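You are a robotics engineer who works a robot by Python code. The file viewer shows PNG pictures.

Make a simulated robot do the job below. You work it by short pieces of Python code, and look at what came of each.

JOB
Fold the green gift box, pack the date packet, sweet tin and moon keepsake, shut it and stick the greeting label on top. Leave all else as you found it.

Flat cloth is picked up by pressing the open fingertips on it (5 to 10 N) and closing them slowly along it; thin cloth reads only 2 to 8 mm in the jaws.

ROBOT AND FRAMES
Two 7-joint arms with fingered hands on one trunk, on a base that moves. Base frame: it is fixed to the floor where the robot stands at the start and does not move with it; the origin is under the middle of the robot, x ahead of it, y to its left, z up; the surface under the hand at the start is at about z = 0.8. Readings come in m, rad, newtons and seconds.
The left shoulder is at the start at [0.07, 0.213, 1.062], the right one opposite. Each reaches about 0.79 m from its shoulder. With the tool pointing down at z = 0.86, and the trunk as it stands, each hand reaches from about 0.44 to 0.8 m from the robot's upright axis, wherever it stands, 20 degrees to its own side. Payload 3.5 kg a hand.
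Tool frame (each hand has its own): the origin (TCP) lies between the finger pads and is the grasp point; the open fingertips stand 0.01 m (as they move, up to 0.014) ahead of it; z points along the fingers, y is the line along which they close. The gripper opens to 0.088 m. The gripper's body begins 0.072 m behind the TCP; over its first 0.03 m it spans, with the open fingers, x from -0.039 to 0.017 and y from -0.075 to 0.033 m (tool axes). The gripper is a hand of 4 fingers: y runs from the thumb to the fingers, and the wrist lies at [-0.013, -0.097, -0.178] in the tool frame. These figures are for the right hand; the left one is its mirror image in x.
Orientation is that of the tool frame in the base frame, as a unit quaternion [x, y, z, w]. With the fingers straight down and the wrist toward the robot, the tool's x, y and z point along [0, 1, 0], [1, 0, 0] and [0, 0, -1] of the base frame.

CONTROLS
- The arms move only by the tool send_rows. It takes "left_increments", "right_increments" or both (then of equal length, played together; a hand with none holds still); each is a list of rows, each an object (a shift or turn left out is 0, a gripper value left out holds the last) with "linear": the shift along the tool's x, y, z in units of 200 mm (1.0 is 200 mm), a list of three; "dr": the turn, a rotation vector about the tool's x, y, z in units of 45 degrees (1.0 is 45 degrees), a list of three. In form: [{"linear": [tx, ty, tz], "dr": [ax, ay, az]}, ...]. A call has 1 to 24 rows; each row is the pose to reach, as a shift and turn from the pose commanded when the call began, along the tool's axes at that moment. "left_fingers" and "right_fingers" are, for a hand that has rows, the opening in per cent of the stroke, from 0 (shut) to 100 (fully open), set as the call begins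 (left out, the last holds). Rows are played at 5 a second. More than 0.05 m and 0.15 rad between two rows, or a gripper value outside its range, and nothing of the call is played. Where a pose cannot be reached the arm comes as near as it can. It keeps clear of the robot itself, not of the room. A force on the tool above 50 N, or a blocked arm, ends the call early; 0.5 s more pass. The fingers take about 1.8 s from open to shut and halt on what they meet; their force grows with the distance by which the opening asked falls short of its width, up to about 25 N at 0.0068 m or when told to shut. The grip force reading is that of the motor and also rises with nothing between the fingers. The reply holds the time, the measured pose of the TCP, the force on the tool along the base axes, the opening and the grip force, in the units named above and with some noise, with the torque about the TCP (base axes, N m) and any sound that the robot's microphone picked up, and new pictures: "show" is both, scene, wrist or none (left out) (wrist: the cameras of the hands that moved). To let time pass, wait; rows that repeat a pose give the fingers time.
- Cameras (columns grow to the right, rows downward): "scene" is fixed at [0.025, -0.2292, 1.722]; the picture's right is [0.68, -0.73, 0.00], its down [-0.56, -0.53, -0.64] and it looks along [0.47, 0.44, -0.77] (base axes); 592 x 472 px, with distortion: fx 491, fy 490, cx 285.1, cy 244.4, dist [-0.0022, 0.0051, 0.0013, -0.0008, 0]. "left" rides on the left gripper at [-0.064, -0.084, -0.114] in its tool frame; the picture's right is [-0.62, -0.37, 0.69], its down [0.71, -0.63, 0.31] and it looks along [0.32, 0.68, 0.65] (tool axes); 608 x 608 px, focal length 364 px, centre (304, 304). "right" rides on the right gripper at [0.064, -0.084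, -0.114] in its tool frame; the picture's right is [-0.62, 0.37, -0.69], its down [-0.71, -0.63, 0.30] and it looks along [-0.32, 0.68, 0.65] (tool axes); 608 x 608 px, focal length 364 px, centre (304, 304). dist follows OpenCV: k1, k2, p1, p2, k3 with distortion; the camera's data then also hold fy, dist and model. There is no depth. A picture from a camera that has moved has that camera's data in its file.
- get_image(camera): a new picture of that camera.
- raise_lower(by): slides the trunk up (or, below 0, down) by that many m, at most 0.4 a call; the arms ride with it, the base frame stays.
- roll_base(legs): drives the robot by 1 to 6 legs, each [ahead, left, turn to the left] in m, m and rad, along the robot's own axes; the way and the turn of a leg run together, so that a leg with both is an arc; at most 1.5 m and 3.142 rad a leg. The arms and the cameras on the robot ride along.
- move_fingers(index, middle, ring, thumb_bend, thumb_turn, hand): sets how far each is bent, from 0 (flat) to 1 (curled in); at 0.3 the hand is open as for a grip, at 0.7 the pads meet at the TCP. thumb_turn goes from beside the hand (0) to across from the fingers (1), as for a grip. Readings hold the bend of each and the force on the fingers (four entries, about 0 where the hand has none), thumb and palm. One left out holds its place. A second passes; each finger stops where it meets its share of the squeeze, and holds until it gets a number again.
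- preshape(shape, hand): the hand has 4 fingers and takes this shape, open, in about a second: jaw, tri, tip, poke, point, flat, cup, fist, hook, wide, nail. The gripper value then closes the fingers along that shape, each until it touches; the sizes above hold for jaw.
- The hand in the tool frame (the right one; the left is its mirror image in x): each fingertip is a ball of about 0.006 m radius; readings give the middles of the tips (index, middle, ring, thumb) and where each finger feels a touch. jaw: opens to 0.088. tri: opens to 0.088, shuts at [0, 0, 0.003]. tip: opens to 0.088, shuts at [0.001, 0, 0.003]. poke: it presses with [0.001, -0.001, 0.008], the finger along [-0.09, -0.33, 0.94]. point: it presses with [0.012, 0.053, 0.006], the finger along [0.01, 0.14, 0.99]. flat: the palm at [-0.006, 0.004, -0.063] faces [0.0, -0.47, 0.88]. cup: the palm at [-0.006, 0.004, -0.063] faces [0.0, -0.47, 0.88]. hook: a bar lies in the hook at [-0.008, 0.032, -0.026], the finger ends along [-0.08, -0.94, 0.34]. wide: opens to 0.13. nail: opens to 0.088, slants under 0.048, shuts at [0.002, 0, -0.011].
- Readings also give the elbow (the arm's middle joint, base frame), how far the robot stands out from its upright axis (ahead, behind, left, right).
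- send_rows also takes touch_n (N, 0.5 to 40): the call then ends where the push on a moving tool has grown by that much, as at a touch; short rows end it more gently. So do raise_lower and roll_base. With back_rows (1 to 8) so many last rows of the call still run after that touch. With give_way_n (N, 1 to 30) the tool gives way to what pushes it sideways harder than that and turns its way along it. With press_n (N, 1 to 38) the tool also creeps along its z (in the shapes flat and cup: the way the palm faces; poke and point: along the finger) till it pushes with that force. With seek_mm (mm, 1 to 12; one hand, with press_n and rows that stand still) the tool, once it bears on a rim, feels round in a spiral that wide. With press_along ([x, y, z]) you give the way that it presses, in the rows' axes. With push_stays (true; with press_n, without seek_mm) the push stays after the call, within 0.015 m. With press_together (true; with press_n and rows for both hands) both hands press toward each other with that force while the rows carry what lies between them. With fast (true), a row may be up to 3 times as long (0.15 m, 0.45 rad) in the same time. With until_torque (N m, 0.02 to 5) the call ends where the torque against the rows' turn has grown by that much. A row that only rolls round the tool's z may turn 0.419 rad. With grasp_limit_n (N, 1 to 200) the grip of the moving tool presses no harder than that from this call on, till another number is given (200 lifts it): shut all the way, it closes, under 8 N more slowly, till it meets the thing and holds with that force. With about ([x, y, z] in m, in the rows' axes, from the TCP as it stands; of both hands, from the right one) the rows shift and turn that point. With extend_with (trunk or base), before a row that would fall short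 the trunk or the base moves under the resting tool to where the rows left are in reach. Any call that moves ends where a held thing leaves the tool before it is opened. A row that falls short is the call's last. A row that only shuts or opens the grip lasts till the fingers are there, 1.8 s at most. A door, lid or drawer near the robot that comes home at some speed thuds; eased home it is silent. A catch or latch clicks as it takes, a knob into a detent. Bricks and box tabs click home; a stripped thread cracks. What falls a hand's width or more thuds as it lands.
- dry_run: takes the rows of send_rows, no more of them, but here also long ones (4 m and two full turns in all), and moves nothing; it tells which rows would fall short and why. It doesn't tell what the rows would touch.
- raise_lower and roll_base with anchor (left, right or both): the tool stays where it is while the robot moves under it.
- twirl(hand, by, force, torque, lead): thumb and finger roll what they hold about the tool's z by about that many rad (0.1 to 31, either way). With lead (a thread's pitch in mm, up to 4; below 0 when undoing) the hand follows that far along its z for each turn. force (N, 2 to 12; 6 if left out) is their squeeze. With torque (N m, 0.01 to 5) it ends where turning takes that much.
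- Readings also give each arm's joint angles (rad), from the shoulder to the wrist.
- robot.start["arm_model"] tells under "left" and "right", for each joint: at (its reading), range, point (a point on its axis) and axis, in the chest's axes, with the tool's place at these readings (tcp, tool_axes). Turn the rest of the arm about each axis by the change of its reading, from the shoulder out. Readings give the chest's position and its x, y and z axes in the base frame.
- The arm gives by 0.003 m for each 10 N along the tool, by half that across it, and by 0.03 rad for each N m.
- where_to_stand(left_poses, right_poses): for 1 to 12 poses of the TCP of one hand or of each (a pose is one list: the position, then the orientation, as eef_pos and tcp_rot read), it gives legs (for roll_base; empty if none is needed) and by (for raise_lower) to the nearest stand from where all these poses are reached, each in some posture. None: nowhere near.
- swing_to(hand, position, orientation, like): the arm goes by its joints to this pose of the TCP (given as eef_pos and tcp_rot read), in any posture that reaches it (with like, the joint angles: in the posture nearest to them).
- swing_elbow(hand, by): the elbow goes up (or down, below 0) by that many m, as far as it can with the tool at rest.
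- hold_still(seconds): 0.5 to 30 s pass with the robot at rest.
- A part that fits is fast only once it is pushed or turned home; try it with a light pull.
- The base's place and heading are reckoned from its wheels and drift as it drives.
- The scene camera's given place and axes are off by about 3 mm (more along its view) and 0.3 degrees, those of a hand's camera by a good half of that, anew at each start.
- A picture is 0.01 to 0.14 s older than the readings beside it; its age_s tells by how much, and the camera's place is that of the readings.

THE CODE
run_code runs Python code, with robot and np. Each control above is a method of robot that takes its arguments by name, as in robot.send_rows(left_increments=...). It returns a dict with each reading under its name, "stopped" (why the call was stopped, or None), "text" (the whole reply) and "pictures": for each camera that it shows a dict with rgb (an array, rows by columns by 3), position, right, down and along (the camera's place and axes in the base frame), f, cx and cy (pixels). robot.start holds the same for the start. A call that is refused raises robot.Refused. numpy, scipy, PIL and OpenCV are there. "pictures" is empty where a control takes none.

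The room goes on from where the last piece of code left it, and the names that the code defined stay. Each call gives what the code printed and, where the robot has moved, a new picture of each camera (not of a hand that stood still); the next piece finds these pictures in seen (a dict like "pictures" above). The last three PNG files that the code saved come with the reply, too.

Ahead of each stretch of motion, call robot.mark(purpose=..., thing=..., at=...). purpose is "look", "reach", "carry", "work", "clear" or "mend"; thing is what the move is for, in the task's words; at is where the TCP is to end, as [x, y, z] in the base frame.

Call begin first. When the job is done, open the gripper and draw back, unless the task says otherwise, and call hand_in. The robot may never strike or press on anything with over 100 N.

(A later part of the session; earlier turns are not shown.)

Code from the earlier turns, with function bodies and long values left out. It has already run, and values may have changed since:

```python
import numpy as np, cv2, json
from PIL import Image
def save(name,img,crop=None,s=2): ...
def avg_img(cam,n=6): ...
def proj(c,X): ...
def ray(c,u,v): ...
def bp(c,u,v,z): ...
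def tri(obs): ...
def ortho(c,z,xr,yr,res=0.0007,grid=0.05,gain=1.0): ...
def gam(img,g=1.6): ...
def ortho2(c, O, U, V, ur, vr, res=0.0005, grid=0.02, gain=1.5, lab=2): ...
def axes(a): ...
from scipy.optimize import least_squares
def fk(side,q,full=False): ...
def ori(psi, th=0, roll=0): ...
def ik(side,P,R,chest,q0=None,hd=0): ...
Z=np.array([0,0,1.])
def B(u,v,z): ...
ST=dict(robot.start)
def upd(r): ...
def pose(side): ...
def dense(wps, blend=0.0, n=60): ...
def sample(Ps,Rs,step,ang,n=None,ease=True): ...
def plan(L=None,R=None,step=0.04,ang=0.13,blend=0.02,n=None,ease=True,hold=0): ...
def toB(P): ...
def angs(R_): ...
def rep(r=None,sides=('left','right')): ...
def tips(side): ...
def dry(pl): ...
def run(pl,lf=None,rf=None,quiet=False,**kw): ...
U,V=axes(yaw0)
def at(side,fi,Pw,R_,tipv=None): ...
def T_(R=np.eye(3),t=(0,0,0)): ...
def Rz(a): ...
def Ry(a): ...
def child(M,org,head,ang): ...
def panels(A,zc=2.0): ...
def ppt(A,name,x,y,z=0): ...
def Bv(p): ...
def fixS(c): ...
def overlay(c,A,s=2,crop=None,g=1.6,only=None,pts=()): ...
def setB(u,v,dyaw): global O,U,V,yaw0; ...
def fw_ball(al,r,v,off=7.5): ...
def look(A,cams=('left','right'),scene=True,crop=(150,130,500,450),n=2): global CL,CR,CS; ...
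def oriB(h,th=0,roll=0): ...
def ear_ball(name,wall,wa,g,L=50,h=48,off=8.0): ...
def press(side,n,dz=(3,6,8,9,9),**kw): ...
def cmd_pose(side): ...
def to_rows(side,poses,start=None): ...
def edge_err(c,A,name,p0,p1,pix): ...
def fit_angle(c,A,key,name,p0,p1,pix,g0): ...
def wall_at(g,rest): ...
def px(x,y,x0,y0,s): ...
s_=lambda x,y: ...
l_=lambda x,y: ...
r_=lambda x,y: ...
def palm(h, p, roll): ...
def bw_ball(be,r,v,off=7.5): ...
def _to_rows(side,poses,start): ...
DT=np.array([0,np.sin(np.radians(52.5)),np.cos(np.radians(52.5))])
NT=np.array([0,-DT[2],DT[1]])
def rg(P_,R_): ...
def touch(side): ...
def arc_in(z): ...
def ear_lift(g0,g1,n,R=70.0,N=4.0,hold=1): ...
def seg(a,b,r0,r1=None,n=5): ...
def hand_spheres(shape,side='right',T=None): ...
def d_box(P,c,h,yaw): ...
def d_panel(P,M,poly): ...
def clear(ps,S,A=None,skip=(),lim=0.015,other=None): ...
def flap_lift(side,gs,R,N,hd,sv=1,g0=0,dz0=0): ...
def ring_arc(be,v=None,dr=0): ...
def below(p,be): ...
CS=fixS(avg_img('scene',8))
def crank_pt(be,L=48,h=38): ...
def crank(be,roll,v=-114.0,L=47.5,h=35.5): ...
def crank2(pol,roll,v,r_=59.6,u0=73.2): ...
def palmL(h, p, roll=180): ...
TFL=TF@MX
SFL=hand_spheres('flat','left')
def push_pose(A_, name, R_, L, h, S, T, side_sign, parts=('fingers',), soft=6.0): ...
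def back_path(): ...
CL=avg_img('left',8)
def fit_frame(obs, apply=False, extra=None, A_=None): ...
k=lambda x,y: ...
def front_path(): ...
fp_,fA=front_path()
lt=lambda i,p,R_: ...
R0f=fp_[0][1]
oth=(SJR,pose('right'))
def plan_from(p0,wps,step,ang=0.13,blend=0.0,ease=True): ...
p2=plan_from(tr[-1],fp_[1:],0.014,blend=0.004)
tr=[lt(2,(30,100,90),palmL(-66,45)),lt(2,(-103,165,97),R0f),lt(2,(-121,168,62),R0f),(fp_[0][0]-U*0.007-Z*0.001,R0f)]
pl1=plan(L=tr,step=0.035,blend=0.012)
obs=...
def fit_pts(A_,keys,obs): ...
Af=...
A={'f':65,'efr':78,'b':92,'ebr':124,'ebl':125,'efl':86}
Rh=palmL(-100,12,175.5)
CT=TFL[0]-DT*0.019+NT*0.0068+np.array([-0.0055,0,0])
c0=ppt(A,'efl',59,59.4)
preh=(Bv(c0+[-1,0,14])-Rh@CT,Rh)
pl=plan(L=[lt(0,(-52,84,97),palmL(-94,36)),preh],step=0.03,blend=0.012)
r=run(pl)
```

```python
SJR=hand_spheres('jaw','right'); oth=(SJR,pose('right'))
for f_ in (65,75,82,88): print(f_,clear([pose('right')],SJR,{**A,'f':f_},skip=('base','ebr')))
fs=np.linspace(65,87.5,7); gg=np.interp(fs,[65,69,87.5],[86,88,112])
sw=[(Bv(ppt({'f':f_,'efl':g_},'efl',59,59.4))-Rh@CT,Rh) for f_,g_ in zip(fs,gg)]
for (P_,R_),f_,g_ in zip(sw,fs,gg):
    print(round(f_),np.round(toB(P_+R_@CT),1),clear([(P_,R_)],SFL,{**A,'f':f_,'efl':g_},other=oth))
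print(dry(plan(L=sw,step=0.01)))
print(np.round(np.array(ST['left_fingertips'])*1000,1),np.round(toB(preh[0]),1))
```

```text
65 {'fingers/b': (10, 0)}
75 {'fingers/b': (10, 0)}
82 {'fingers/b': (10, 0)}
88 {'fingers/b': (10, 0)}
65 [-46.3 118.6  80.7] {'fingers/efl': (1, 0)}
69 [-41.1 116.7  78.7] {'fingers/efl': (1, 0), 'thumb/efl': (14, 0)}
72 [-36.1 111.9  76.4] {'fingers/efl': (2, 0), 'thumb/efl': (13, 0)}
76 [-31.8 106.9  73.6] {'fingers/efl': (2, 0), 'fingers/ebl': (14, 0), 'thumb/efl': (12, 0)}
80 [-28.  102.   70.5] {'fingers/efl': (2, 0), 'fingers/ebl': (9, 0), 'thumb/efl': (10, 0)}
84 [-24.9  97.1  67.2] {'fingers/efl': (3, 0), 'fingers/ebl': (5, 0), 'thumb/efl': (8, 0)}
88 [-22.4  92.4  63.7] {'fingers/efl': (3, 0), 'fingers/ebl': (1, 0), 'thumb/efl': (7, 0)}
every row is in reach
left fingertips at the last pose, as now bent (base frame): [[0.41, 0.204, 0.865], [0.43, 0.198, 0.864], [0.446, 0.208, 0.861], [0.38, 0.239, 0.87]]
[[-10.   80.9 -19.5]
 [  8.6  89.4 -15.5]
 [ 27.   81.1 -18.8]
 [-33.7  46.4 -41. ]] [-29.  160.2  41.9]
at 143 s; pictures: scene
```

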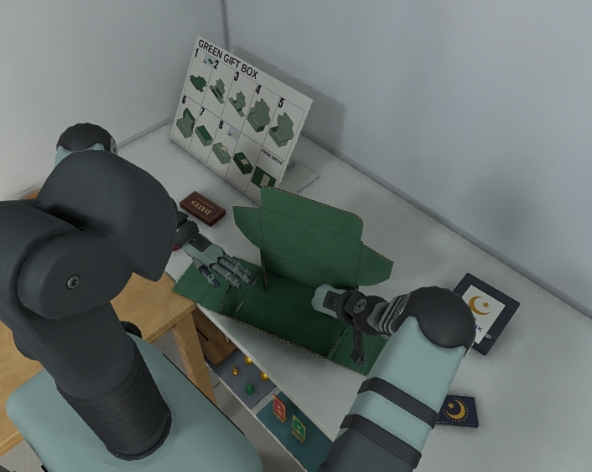

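```python
sw2=[(P_-Z*d/1000,R_) for (P_,R_),d in zip(sw,np.linspace(2.5,5,7))]
pl=plan(L=sw2,step=0.008,blend=0.003,hold=1)
robot.mark(purpose='work',thing='green gift box, stand the front wall up and hold both left ears',at=[round(float(x),3) for x in sw2[-1][0]])
r=run(pl); print(np.round([toB(t) for t in tips('left')]),touch('left')); rep(None,('right',))
A={**A,'f':87,'efl':112}
look(A)
```

```text
t=145.0 stopped: None
   | left joints allow a turn about the tool's z of: [1.92, -5.76]
  left B [ -5.2 134.7   7.1] ang [-81.9  25.7  -4.4] F [0.1, -0.1, 1.8] open 0.0808 ff [1.5, 0.1, 1.3, 0.1, 0.0, 0.1] q [ 1.78  0.79 -0.08  1.45 -1.1  -0.74 -1.55]
[[-21.  73.  62.]
 [ -5.  60.  59.]
 [ 14.  65.  57.]
 [-38. 116.  67.]] [[-17.6, 100.9, 67.1], None, [19.9, 72.0, 55.1], None]
  right B [ 36.5 -74.9  24.9] ang [108.8   0.  -33.1] F [2.2, -3.3, 17.5] open 0.001 ff [18.7, 0.7, 0.1, 0.0, 21.3, 0.0] q [ 1.94 -0.15  0.31  1.58 -0.48  0.07 -1.82]
at 145 s; pictures: scene, left, a.png, b.png, c.png
```

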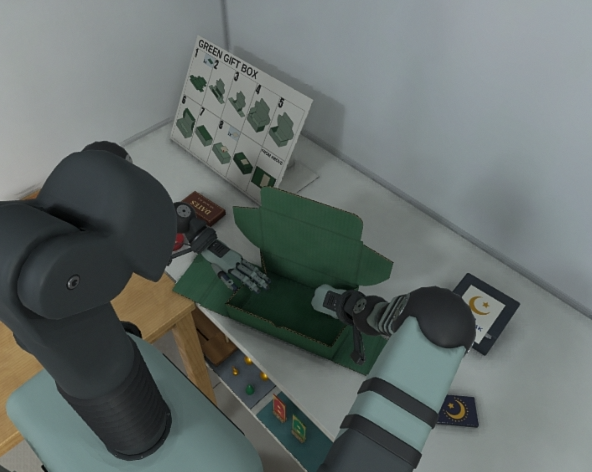

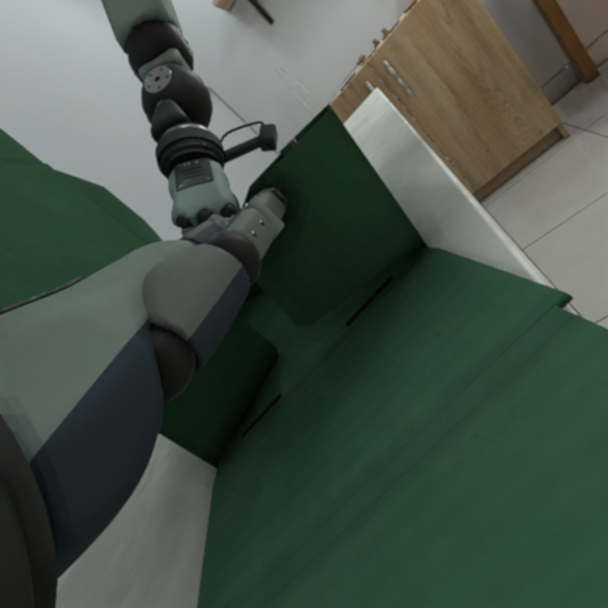

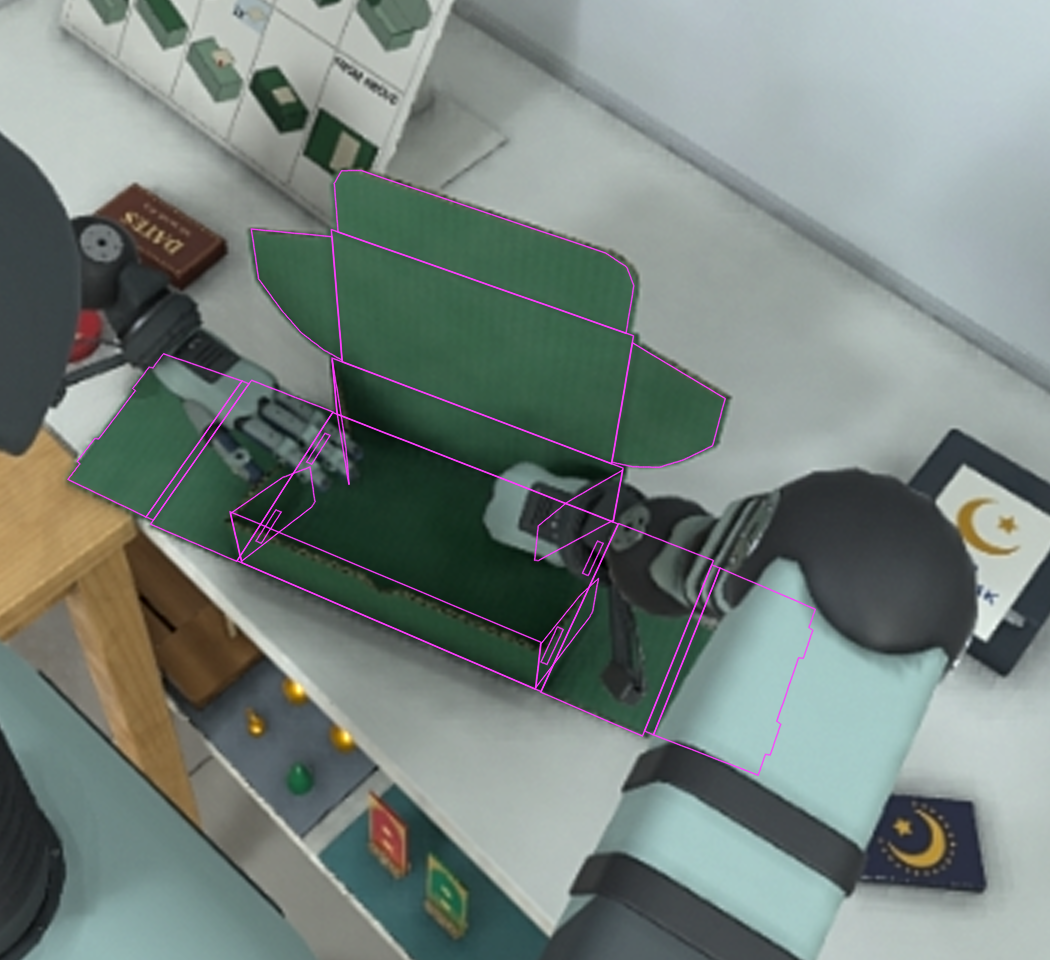

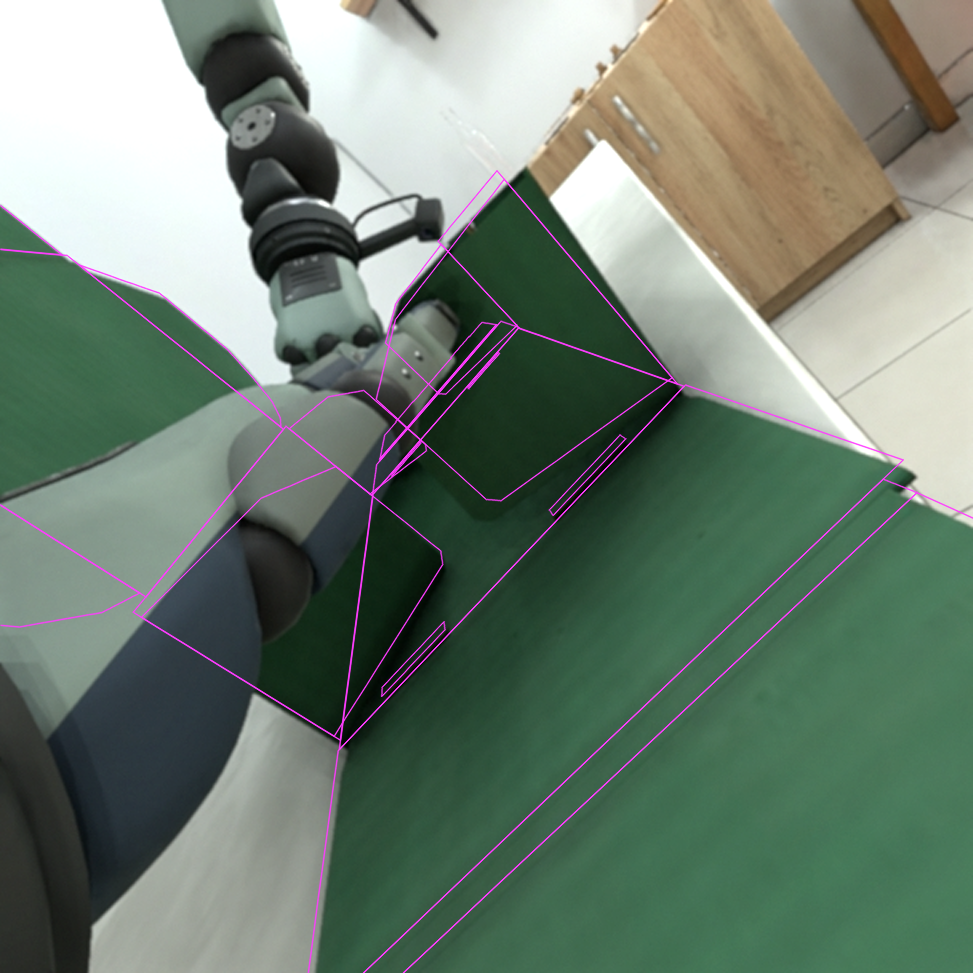

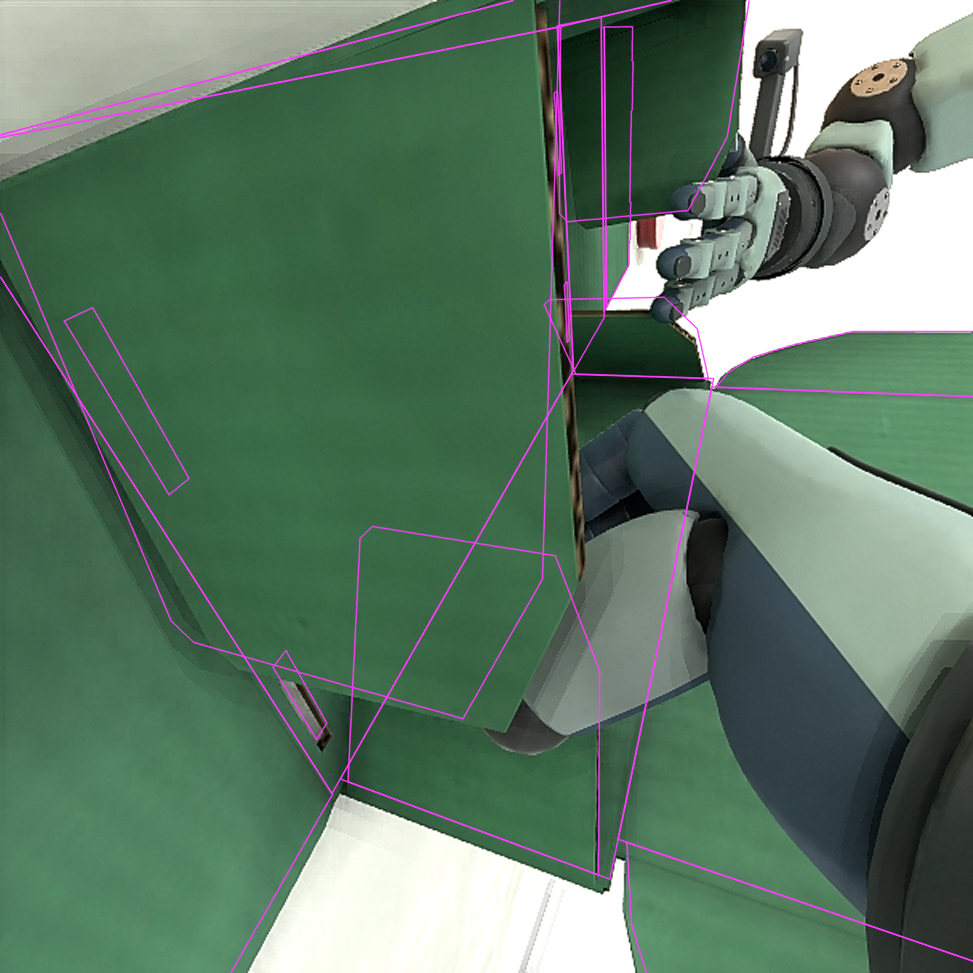

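```python
CR=avg_img('right',6); CS=fixS(avg_img('scene',10))
save('a.png',gam(CR['rgb'],1.3),(370,70,520,250),6)
save('b.png',gam(CS['rgb'],1.6),(210,240,290,320),11)
Af=fit_pts(A,['f','efl','ebl'],[(CL,k(526,166),'f',(72.5,-114.5,0)),(CL,k(478,519),'efl',(68,3.5,0)),(CL,k(444,560),'ebl',(68.5,-4,0))])
for n_,s_ in (('efl',1),('ebl',-1)): print(n_,[np.round(ppt(Af,n_,L_,s_*h_),1).tolist() for L_,h_ in ((46,66),(69.5,54))])
print(np.round([toB(t) for t in tips('left')],1))
```

```text
{'f': np.float64(82.0), 'efl': np.float64(97.6), 'ebl': np.float64(125.8)} [[-1.6, -2.8], [1.4, -0.1], [-0.1, -0.9]]
efl [[-38.5, 108.4, 73.7], [-13.8, 105.3, 65.0]]
ebl [[34.9, 87.6, 66.7], [16.3, 73.9, 54.0]]
[[-21.4  72.8  62.1]
 [ -4.5  59.9  59.1]
 [ 14.4  65.4  56.7]
 [-37.8 115.7  66.6]]
at 145 s; pictures: a.png, b.png
```

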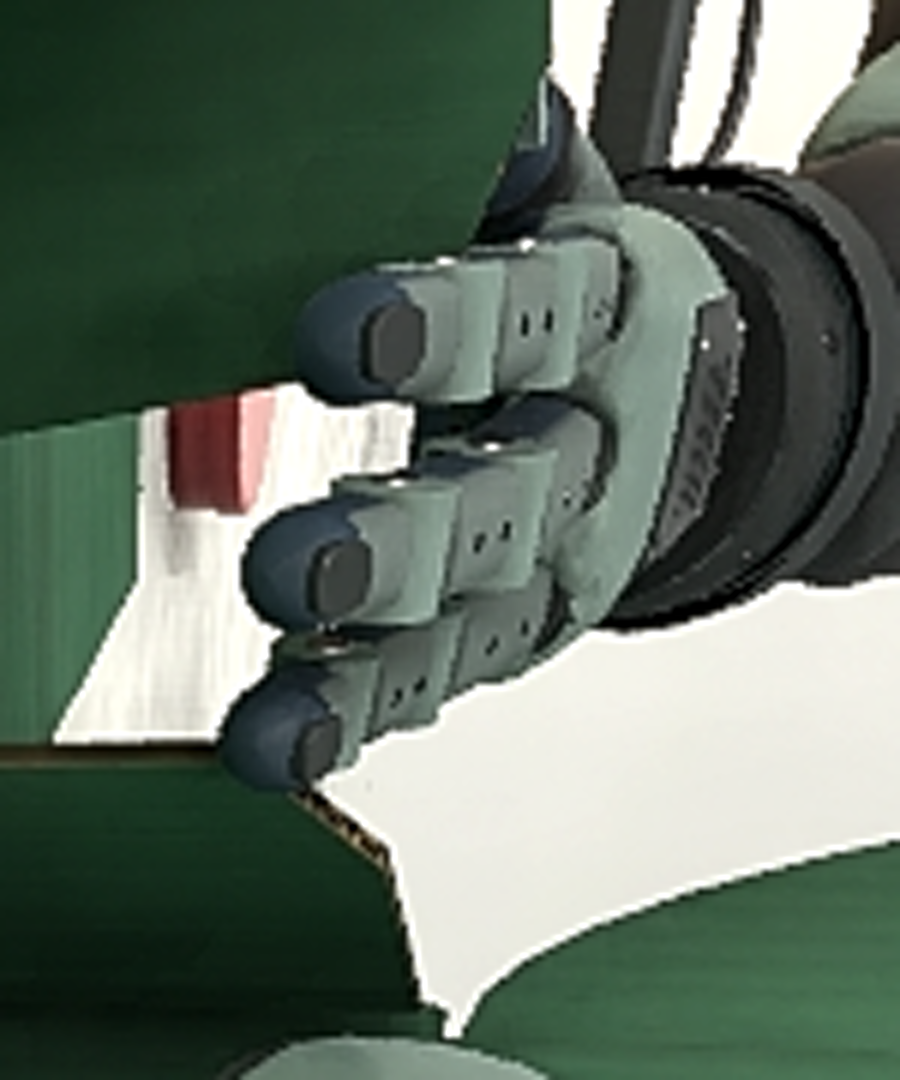

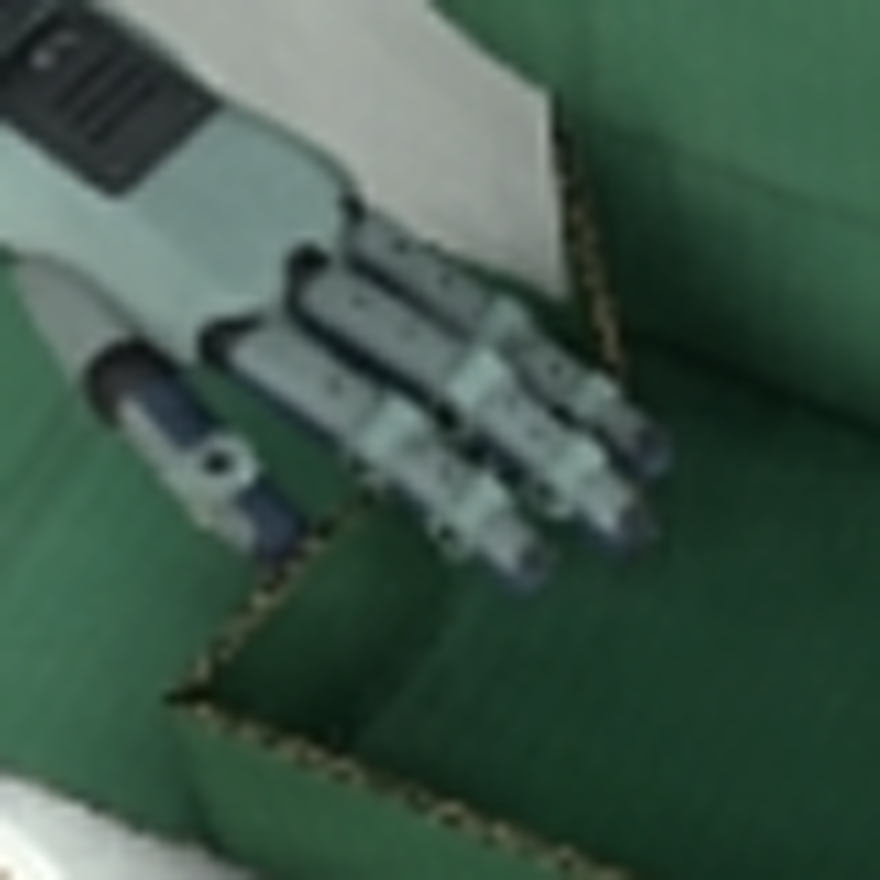

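```python
P_,R_=pose('left')
Cw=B(-17,104,65); CT2=R_.T@(Cw-P_)
R1=palmL(-99,10,186); R2=palmL(-95,8,190)
w=[(Cw+U*0.001-Z*0.0007-R1@CT2,R1),(Cw+U*0.0055-Z*0.0045-R2@CT2,R2)]
pl=plan(L=w,step=0.006,ang=0.07,blend=0.003,hold=1); print(len(pl['left']),dry(pl))
robot.mark(purpose='work',thing='green gift box, hold both left ears down',at=[round(float(x),3) for x in w[-1][0]])
r=run(pl); print(np.round([toB(t) for t in tips('left')],1),touch('left'))
CR=avg_img('right',4); save('a.png',gam(CR['rgb'],1.3),(370,70,520,250),6)
CL=avg_img('left',4); Image.fromarray(overlay(CL,{**A,'efl':100},1.6)).save('b.png')
```

```text
6 every row is in reach
left fingertips at the last pose, as now bent (base frame): [[0.417, 0.206, 0.859], [0.437, 0.201, 0.862], [0.453, 0.212, 0.863], [0.386, 0.24, 0.855]]
t=146.7 stopped: None
   | left joints allow a turn about the tool's z of: [1.745, -2.094]
  left B [ 14.  130.4   5.1] ang [-79.2  28.7   9.7] F [1.2, 0.5, 1.5] open 0.0 ff [2.1, 0.0, 0.0, 0.0, 0.9, 0.0] q [ 1.74  0.82 -0.08  1.47 -1.17 -0.6  -1.77]
[[-11.3  71.9  59.8]
 [  5.   60.5  62.8]
 [ 24.2  66.3  66.3]
 [-30.4 113.2  56.2]] [[-12.0, 99.6, 62.0], None, None, [-32.7, 106.4, 57.0]]
at 147 s; pictures: scene, left, a.png, b.png
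```

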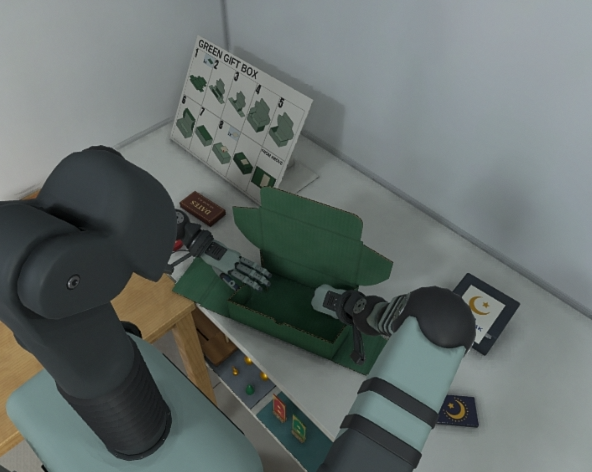

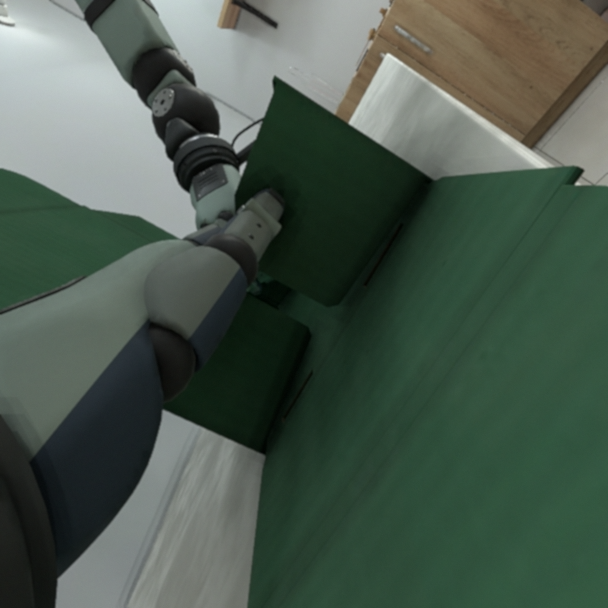

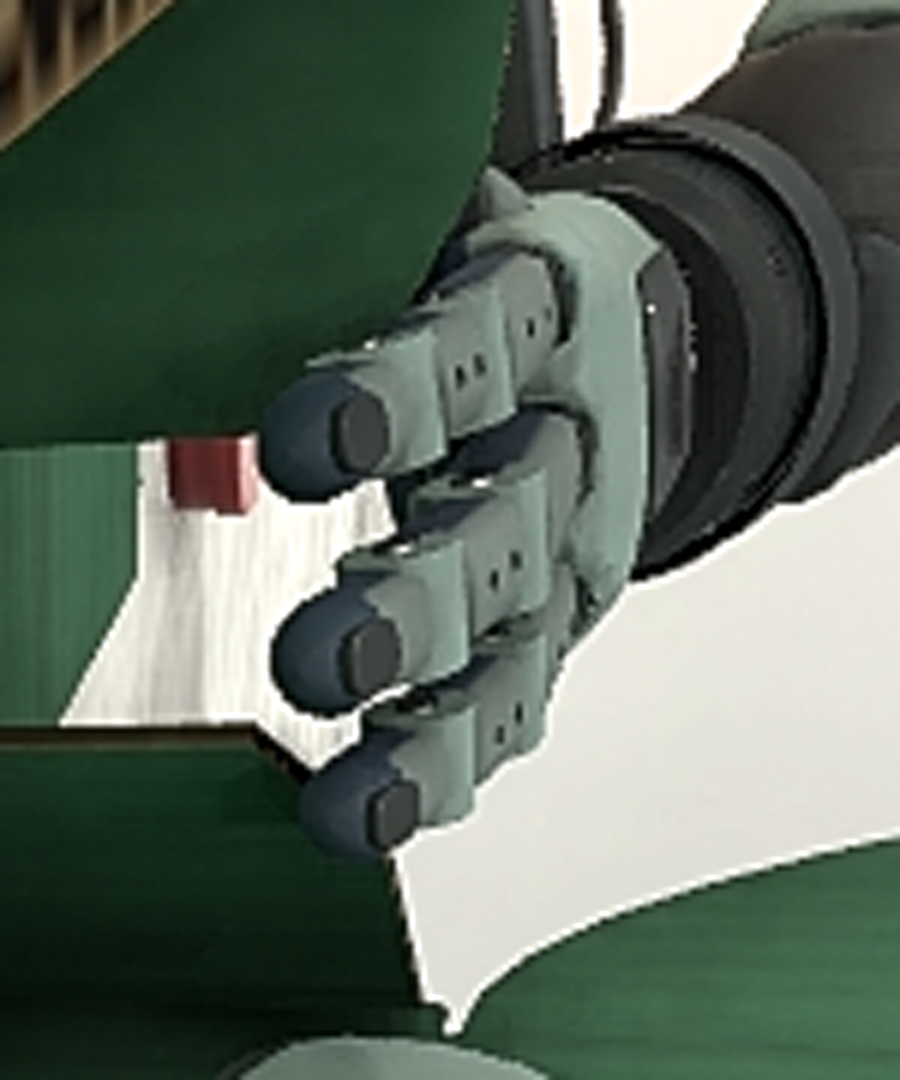

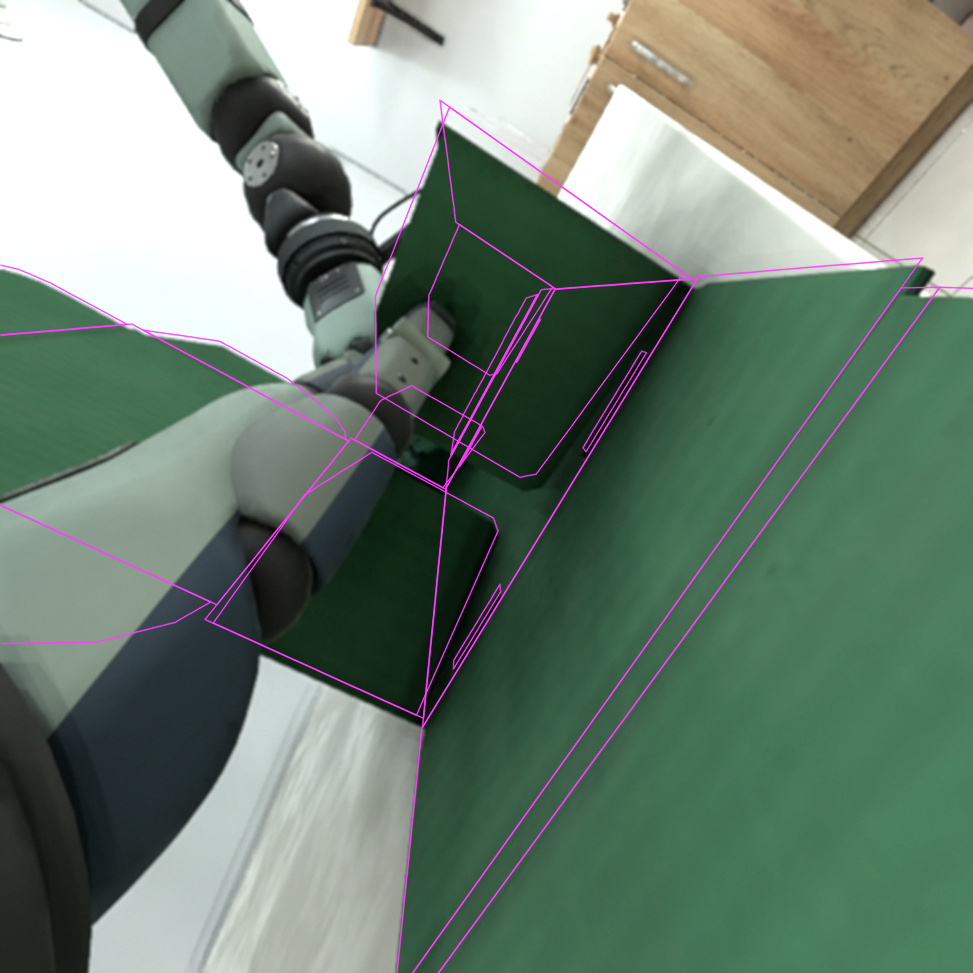

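```python
r=press('left',22,dz=(2,4,6,7,7,7,7,7)); print(np.round([toB(t) for t in tips('left')],1),touch('left'),ST['left_bend']); rep(None,('right',))
CR=avg_img('right',4); save('a.png',gam(CR['rgb'],1.3),(370,70,520,250),6)
CL=avg_img('left',4); Image.fromarray(overlay(CL,{**A,'efl':100},1.6)).save('b.png')
```

```text
t=148.8 stopped: None
   | left joints allow a turn about the tool's z of: [1.745, -2.094]
  left B [ 16.9 126.5  -4.7] ang [-78.7  30.6   9.9] F [4.5, 0.4, 26.1] open 0.0 ff [21.9, 0.1, 6.8, 0.0, 1.4, 0.1] q [ 1.64  0.83  0.01  1.39 -1.21 -0.62 -1.74]
[[ -8.4  69.5  56.8]
 [  7.9  58.6  55.4]
 [ 26.6  65.8  60. ]
 [-28.7 111.1  46.5]] [[-8.7, 98.7, 57.1], None, [28.5, 74.6, 59.7], [-30.0, 106.5, 47.3]] [0.0, 0.0, 0.0, 0.7, 0.0]
  right B [ 36.2 -74.9  24.9] ang [108.7   0.2 -33.1] F [2.7, -0.3, 16.4] open 0.0007 ff [19.4, 0.8, 0.0, 0.0, 20.2, 0.0] q [ 1.94 -0.15  0.31  1.57 -0.48  0.07 -1.82]
at 149 s; pictures: scene, left, a.png, b.png
```

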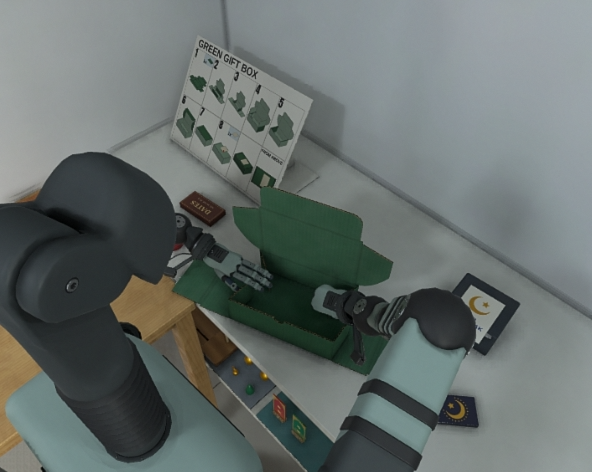

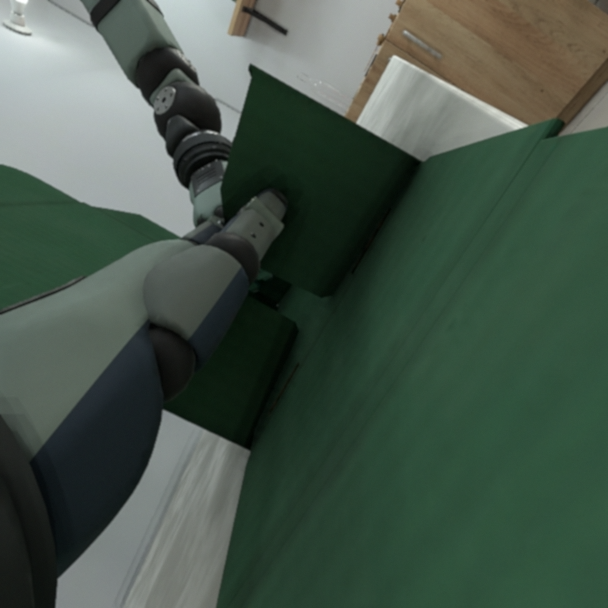

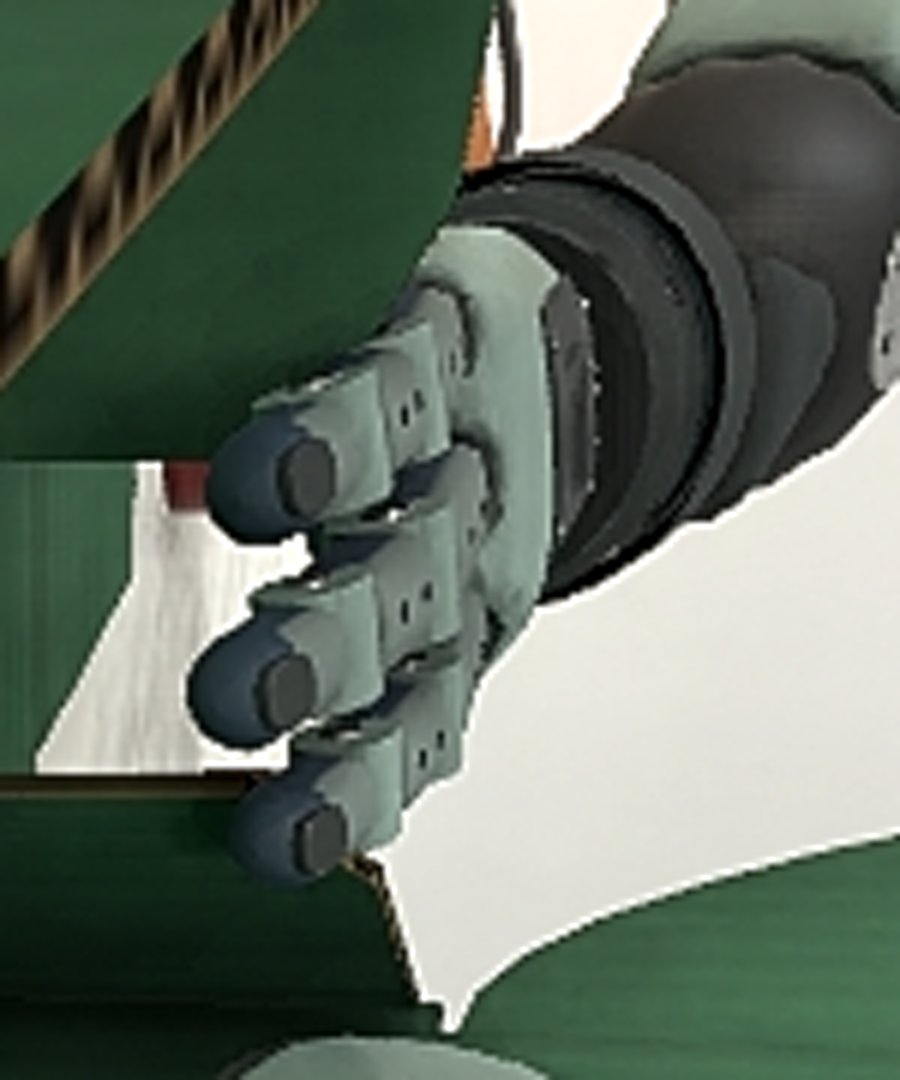

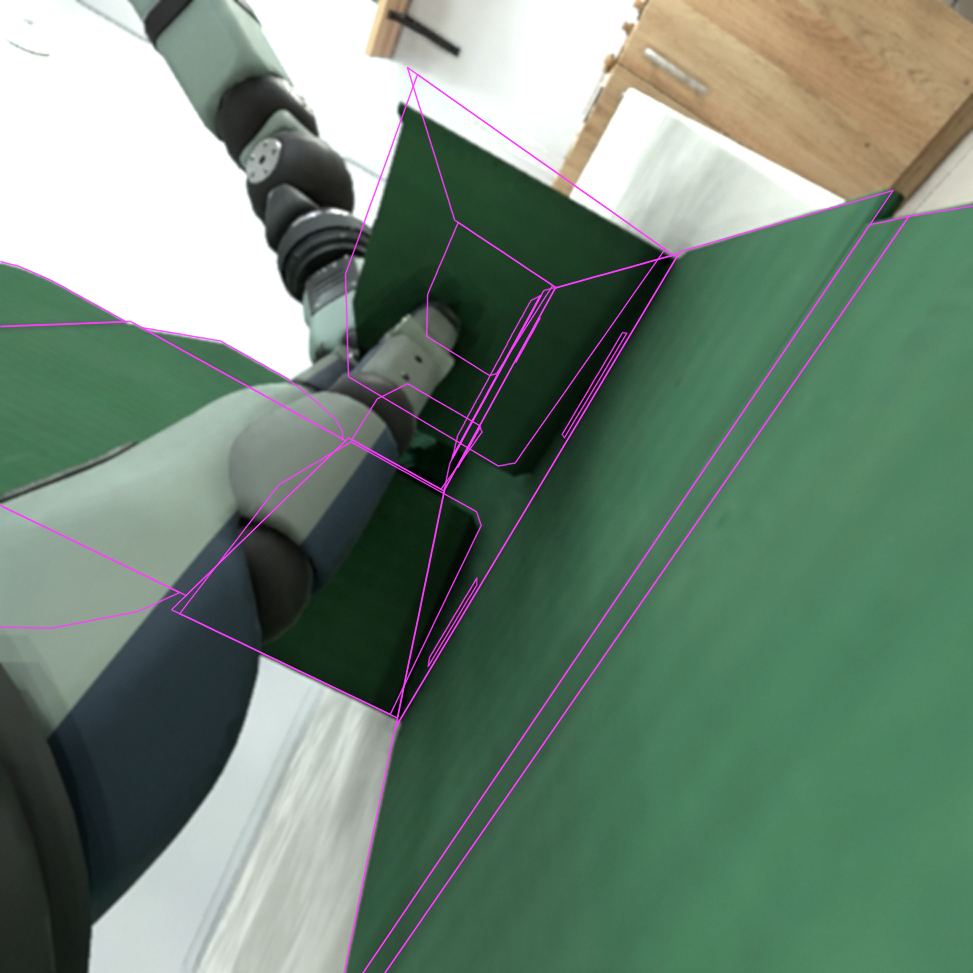

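```python
A={**A,'f':91,'efl':100,'ebl':127}
P_,R_=pose('right'); print(toB(P_),angs(R_))
R1=oriB(104,0,30)
w=[(P_+Z*0.002,R_),(B(34,-62,33),R1)]
pl={'right':[(P_+Z*0.001,R_),(P_+Z*0.002,R_)]+plan_from(w[0],w[1:],0.005,ang=0.06)}
Tj=np.array([[5,41,2.5],[-9,41,3],[-23,41,0],[0,-41,2.]])
SJ80=hand_spheres('jaw','right',Tj); SFL=hand_spheres('flat','left',np.array(ST['left_fingertips'])*1000*[-1,1,1])
print(len(pl['right']),clear(pl['right'][-2:],SJ80,{**A,'ebr':100},other=(SFL,pose('left'))))
robot.mark(purpose='clear',thing='green gift box, right back ear',at=[round(float(x),3) for x in w[-1][0]])
r=run(pl,rf=80); print(np.round([toB(t) for t in tips('right')],1),touch('right')); rep(None,('left',)); print(touch('left'))
look({**A,'ebr':100},cams=('right',))
```

```text
[ 36.2075 -74.8676  24.9   ] [108.7   0.2 -33.1]
7 {'thumb/ebr': (-8, 0)}
t=150.7 stopped: None
   | right joints allow a turn about the tool's z of: [3.665, -0.698]
  right B [ 31.3 -62.7  28. ] ang [121.8  -0.1 -29.4] F [-0.1, -1.2, 0.7] open 0.0724 ff [0.0, 0.0, 0.1, 0.0, 0.5, 0.0] q [ 1.92 -0.17  0.29  1.44 -0.56 -0.21 -1.87]
[[  18.4  -24.2   23. ]
 [  30.3  -20.7   29.7]
 [  41.   -18.1   39. ]
 [  44.  -116.6   30.4]] [None, None, None, [22.4, -99.8, 61.7]]
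  left B [ 16.3 126.6  -1.4] ang [-78.7  30.4   9.8] F [5.8, -0.8, 22.4] open 0.0804 ff [19.5, 0.0, 6.3, 0.0, 3.2, 0.0] q [ 1.66  0.83 -0.01  1.41 -1.2  -0.62 -1.74]
[[-8.8, 97.9, 58.5], None, [28.5, 73.3, 61.9], [-31.8, 106.6, 48.2]]
at 151 s; pictures: scene, right, left, a.png, b.png
```

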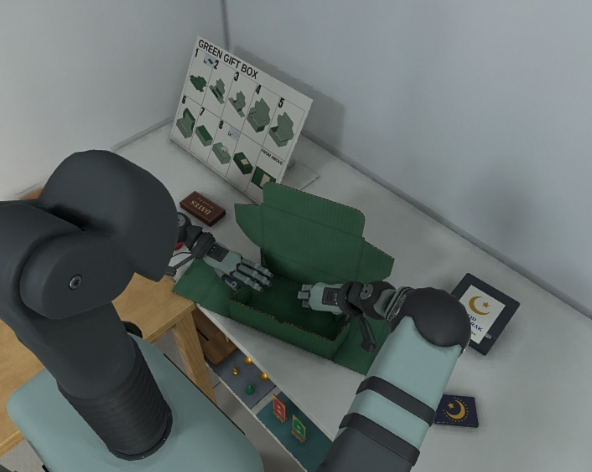

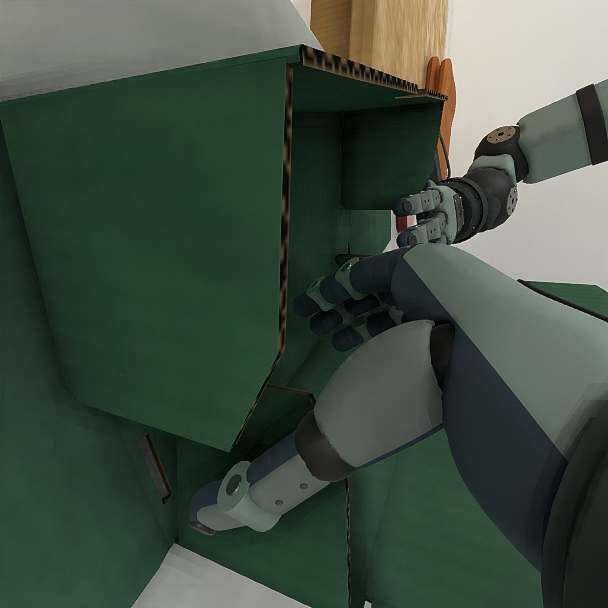

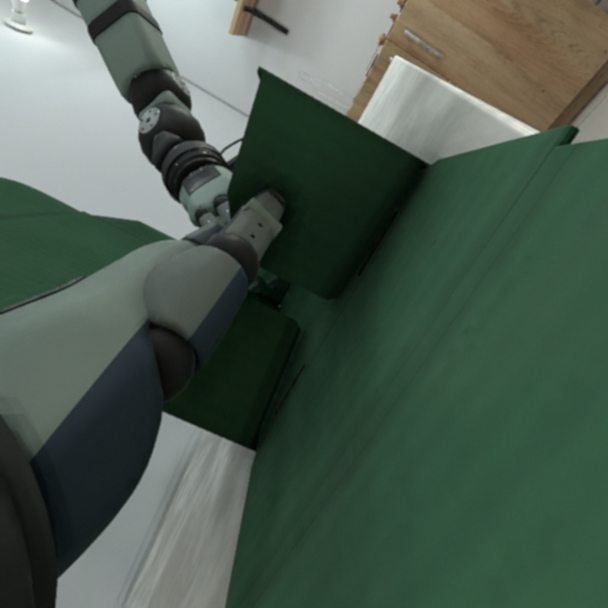

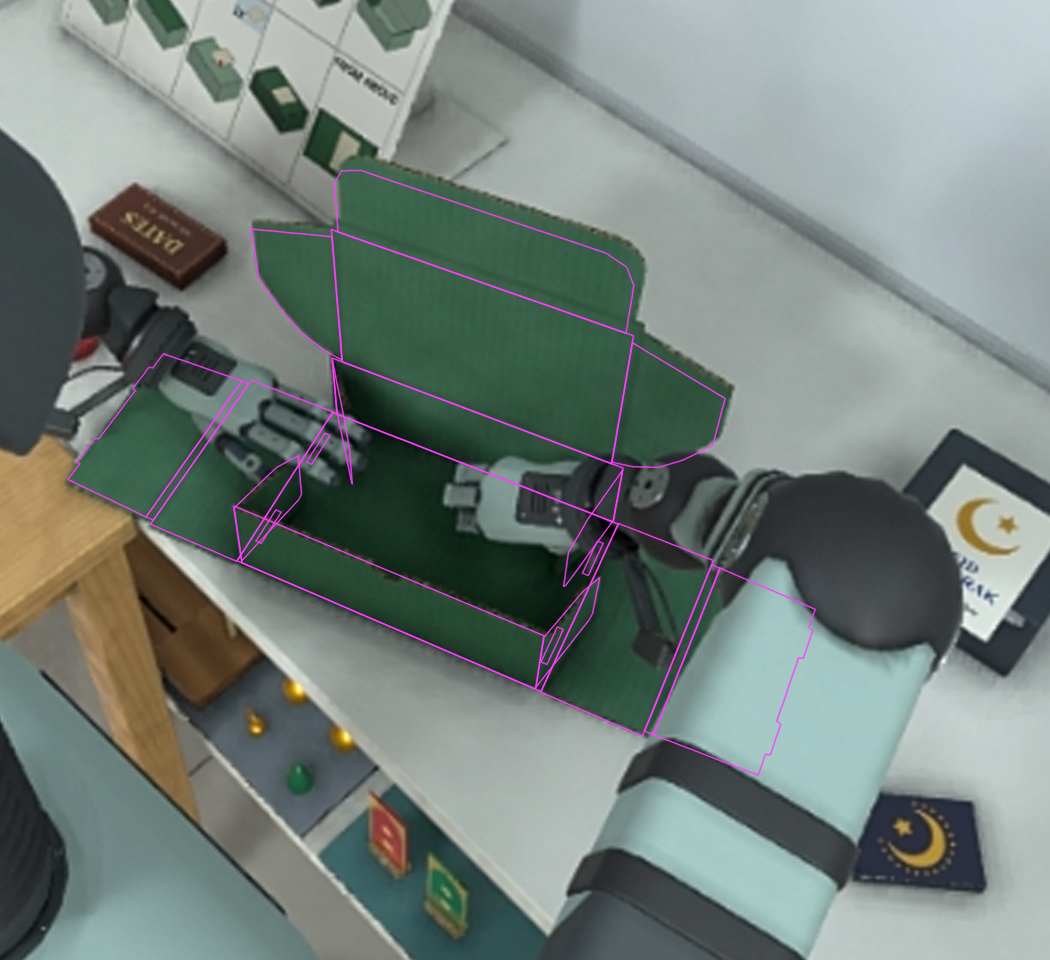

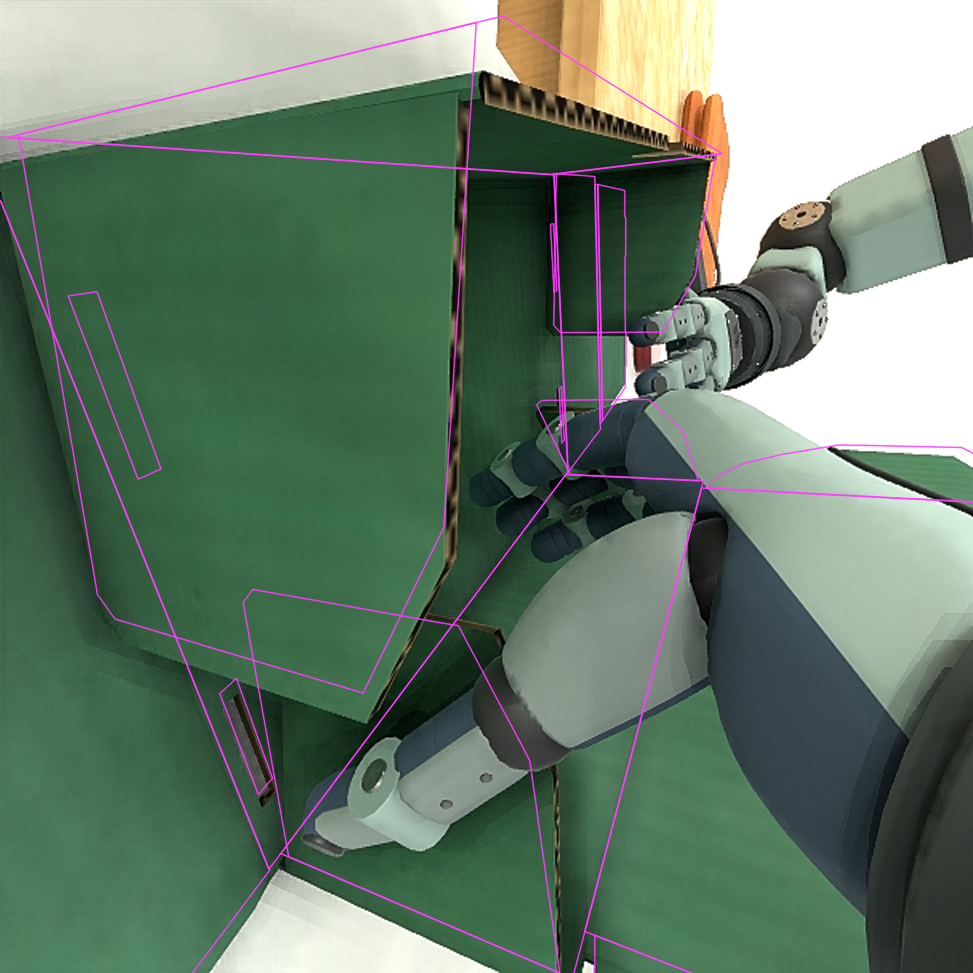

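```python
CL=avg_img('left',4); CR=avg_img('right',4)
Image.fromarray(overlay(CL,{**A,'b':90},1.6)).save('b.png')
A={**A,'b':90,'ebr':107}
SJR=hand_spheres('jaw','right'); TJ=np.array(ST['right_fingertips']); print(np.round(TJ*1000,1))
def thumb_pose(A_,name,R_,L,h,S,tip,parts=('thumb',)):
    M=panels(A_)[name][0]; nrm=np.c_[U,V,Z]@M[:3,2]; poly=panels(A_)[name][1]
    P0=Bv(ppt(A_,name,L,h,0))-R_@tip
    c=np.vstack([S[k_][0] for k_ in parts]); r=np.concatenate([S[k_][1] for k_ in parts])
    for s in np.arange(0.05,-0.01,-0.00025):
        if (d_panel(c@R_.T+P0-nrm*s,M,poly)-r).min()<=0: break
    return (P0-nrm*s,R_)
ob=[];oA=[]
for g in (120,133,146,160):
    A_={**A,'ebr':g}; R_=oriB(np.interp(g,[107,160],[104,112]),0,np.interp(g,[107,160],[29,20]))
    ob.append(thumb_pose(A_,'ebr',R_,np.interp(g,[107,160],[33,46]),np.interp(g,[107,160],[30,40]),SJR,TJ[3])); oA.append(A_)
    print(g,np.round(toB(ob[-1][0])),[np.round(toB(ob[-1][0]+R_@t)).tolist() for t in TJ[[0,2,3]]])
othL=(SFL,pose('left'))
print(clear(ob,SJR,oA,other=othL)); print(dry(plan(R=ob,step=0.012)))
```

```text
[[  4.9  40.5   2.9]
 [ -9.2  40.9   3.2]
 [-23.3  40.7   0.4]
 [ -0.1 -55.4  -2.6]]
120 [ 25. -49.  32.] [[11.0, -11.0, 27.0], [34.0, -4.0, 42.0], [40.0, -103.0, 34.0]]
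133 [ 25. -40.  34.] [[9.0, -2.0, 30.0], [32.0, 5.0, 44.0], [41.0, -93.0, 37.0]]
146 [ 27. -31.  37.] [[10.0, 6.0, 32.0], [33.0, 15.0, 45.0], [45.0, -83.0, 39.0]]
160 [ 32. -22.  40.] [[13.0, 14.0, 35.0], [37.0, 24.0, 47.0], [52.0, -74.0, 42.0]]
{'thumb/ebr': (0, 3), 'wrist/lid': (5, 3), 'wrist/tuck': (15, 3), 'wrist/dr': (4, 3)}
every row is in reach
right fingertips at the last pose, as now bent (base frame): [[0.458, 0.161, 0.836], [0.468, 0.17, 0.841], [0.477, 0.177, 0.849], [0.521, 0.088, 0.843]]
at 151 s; pictures: scene, b.png
```

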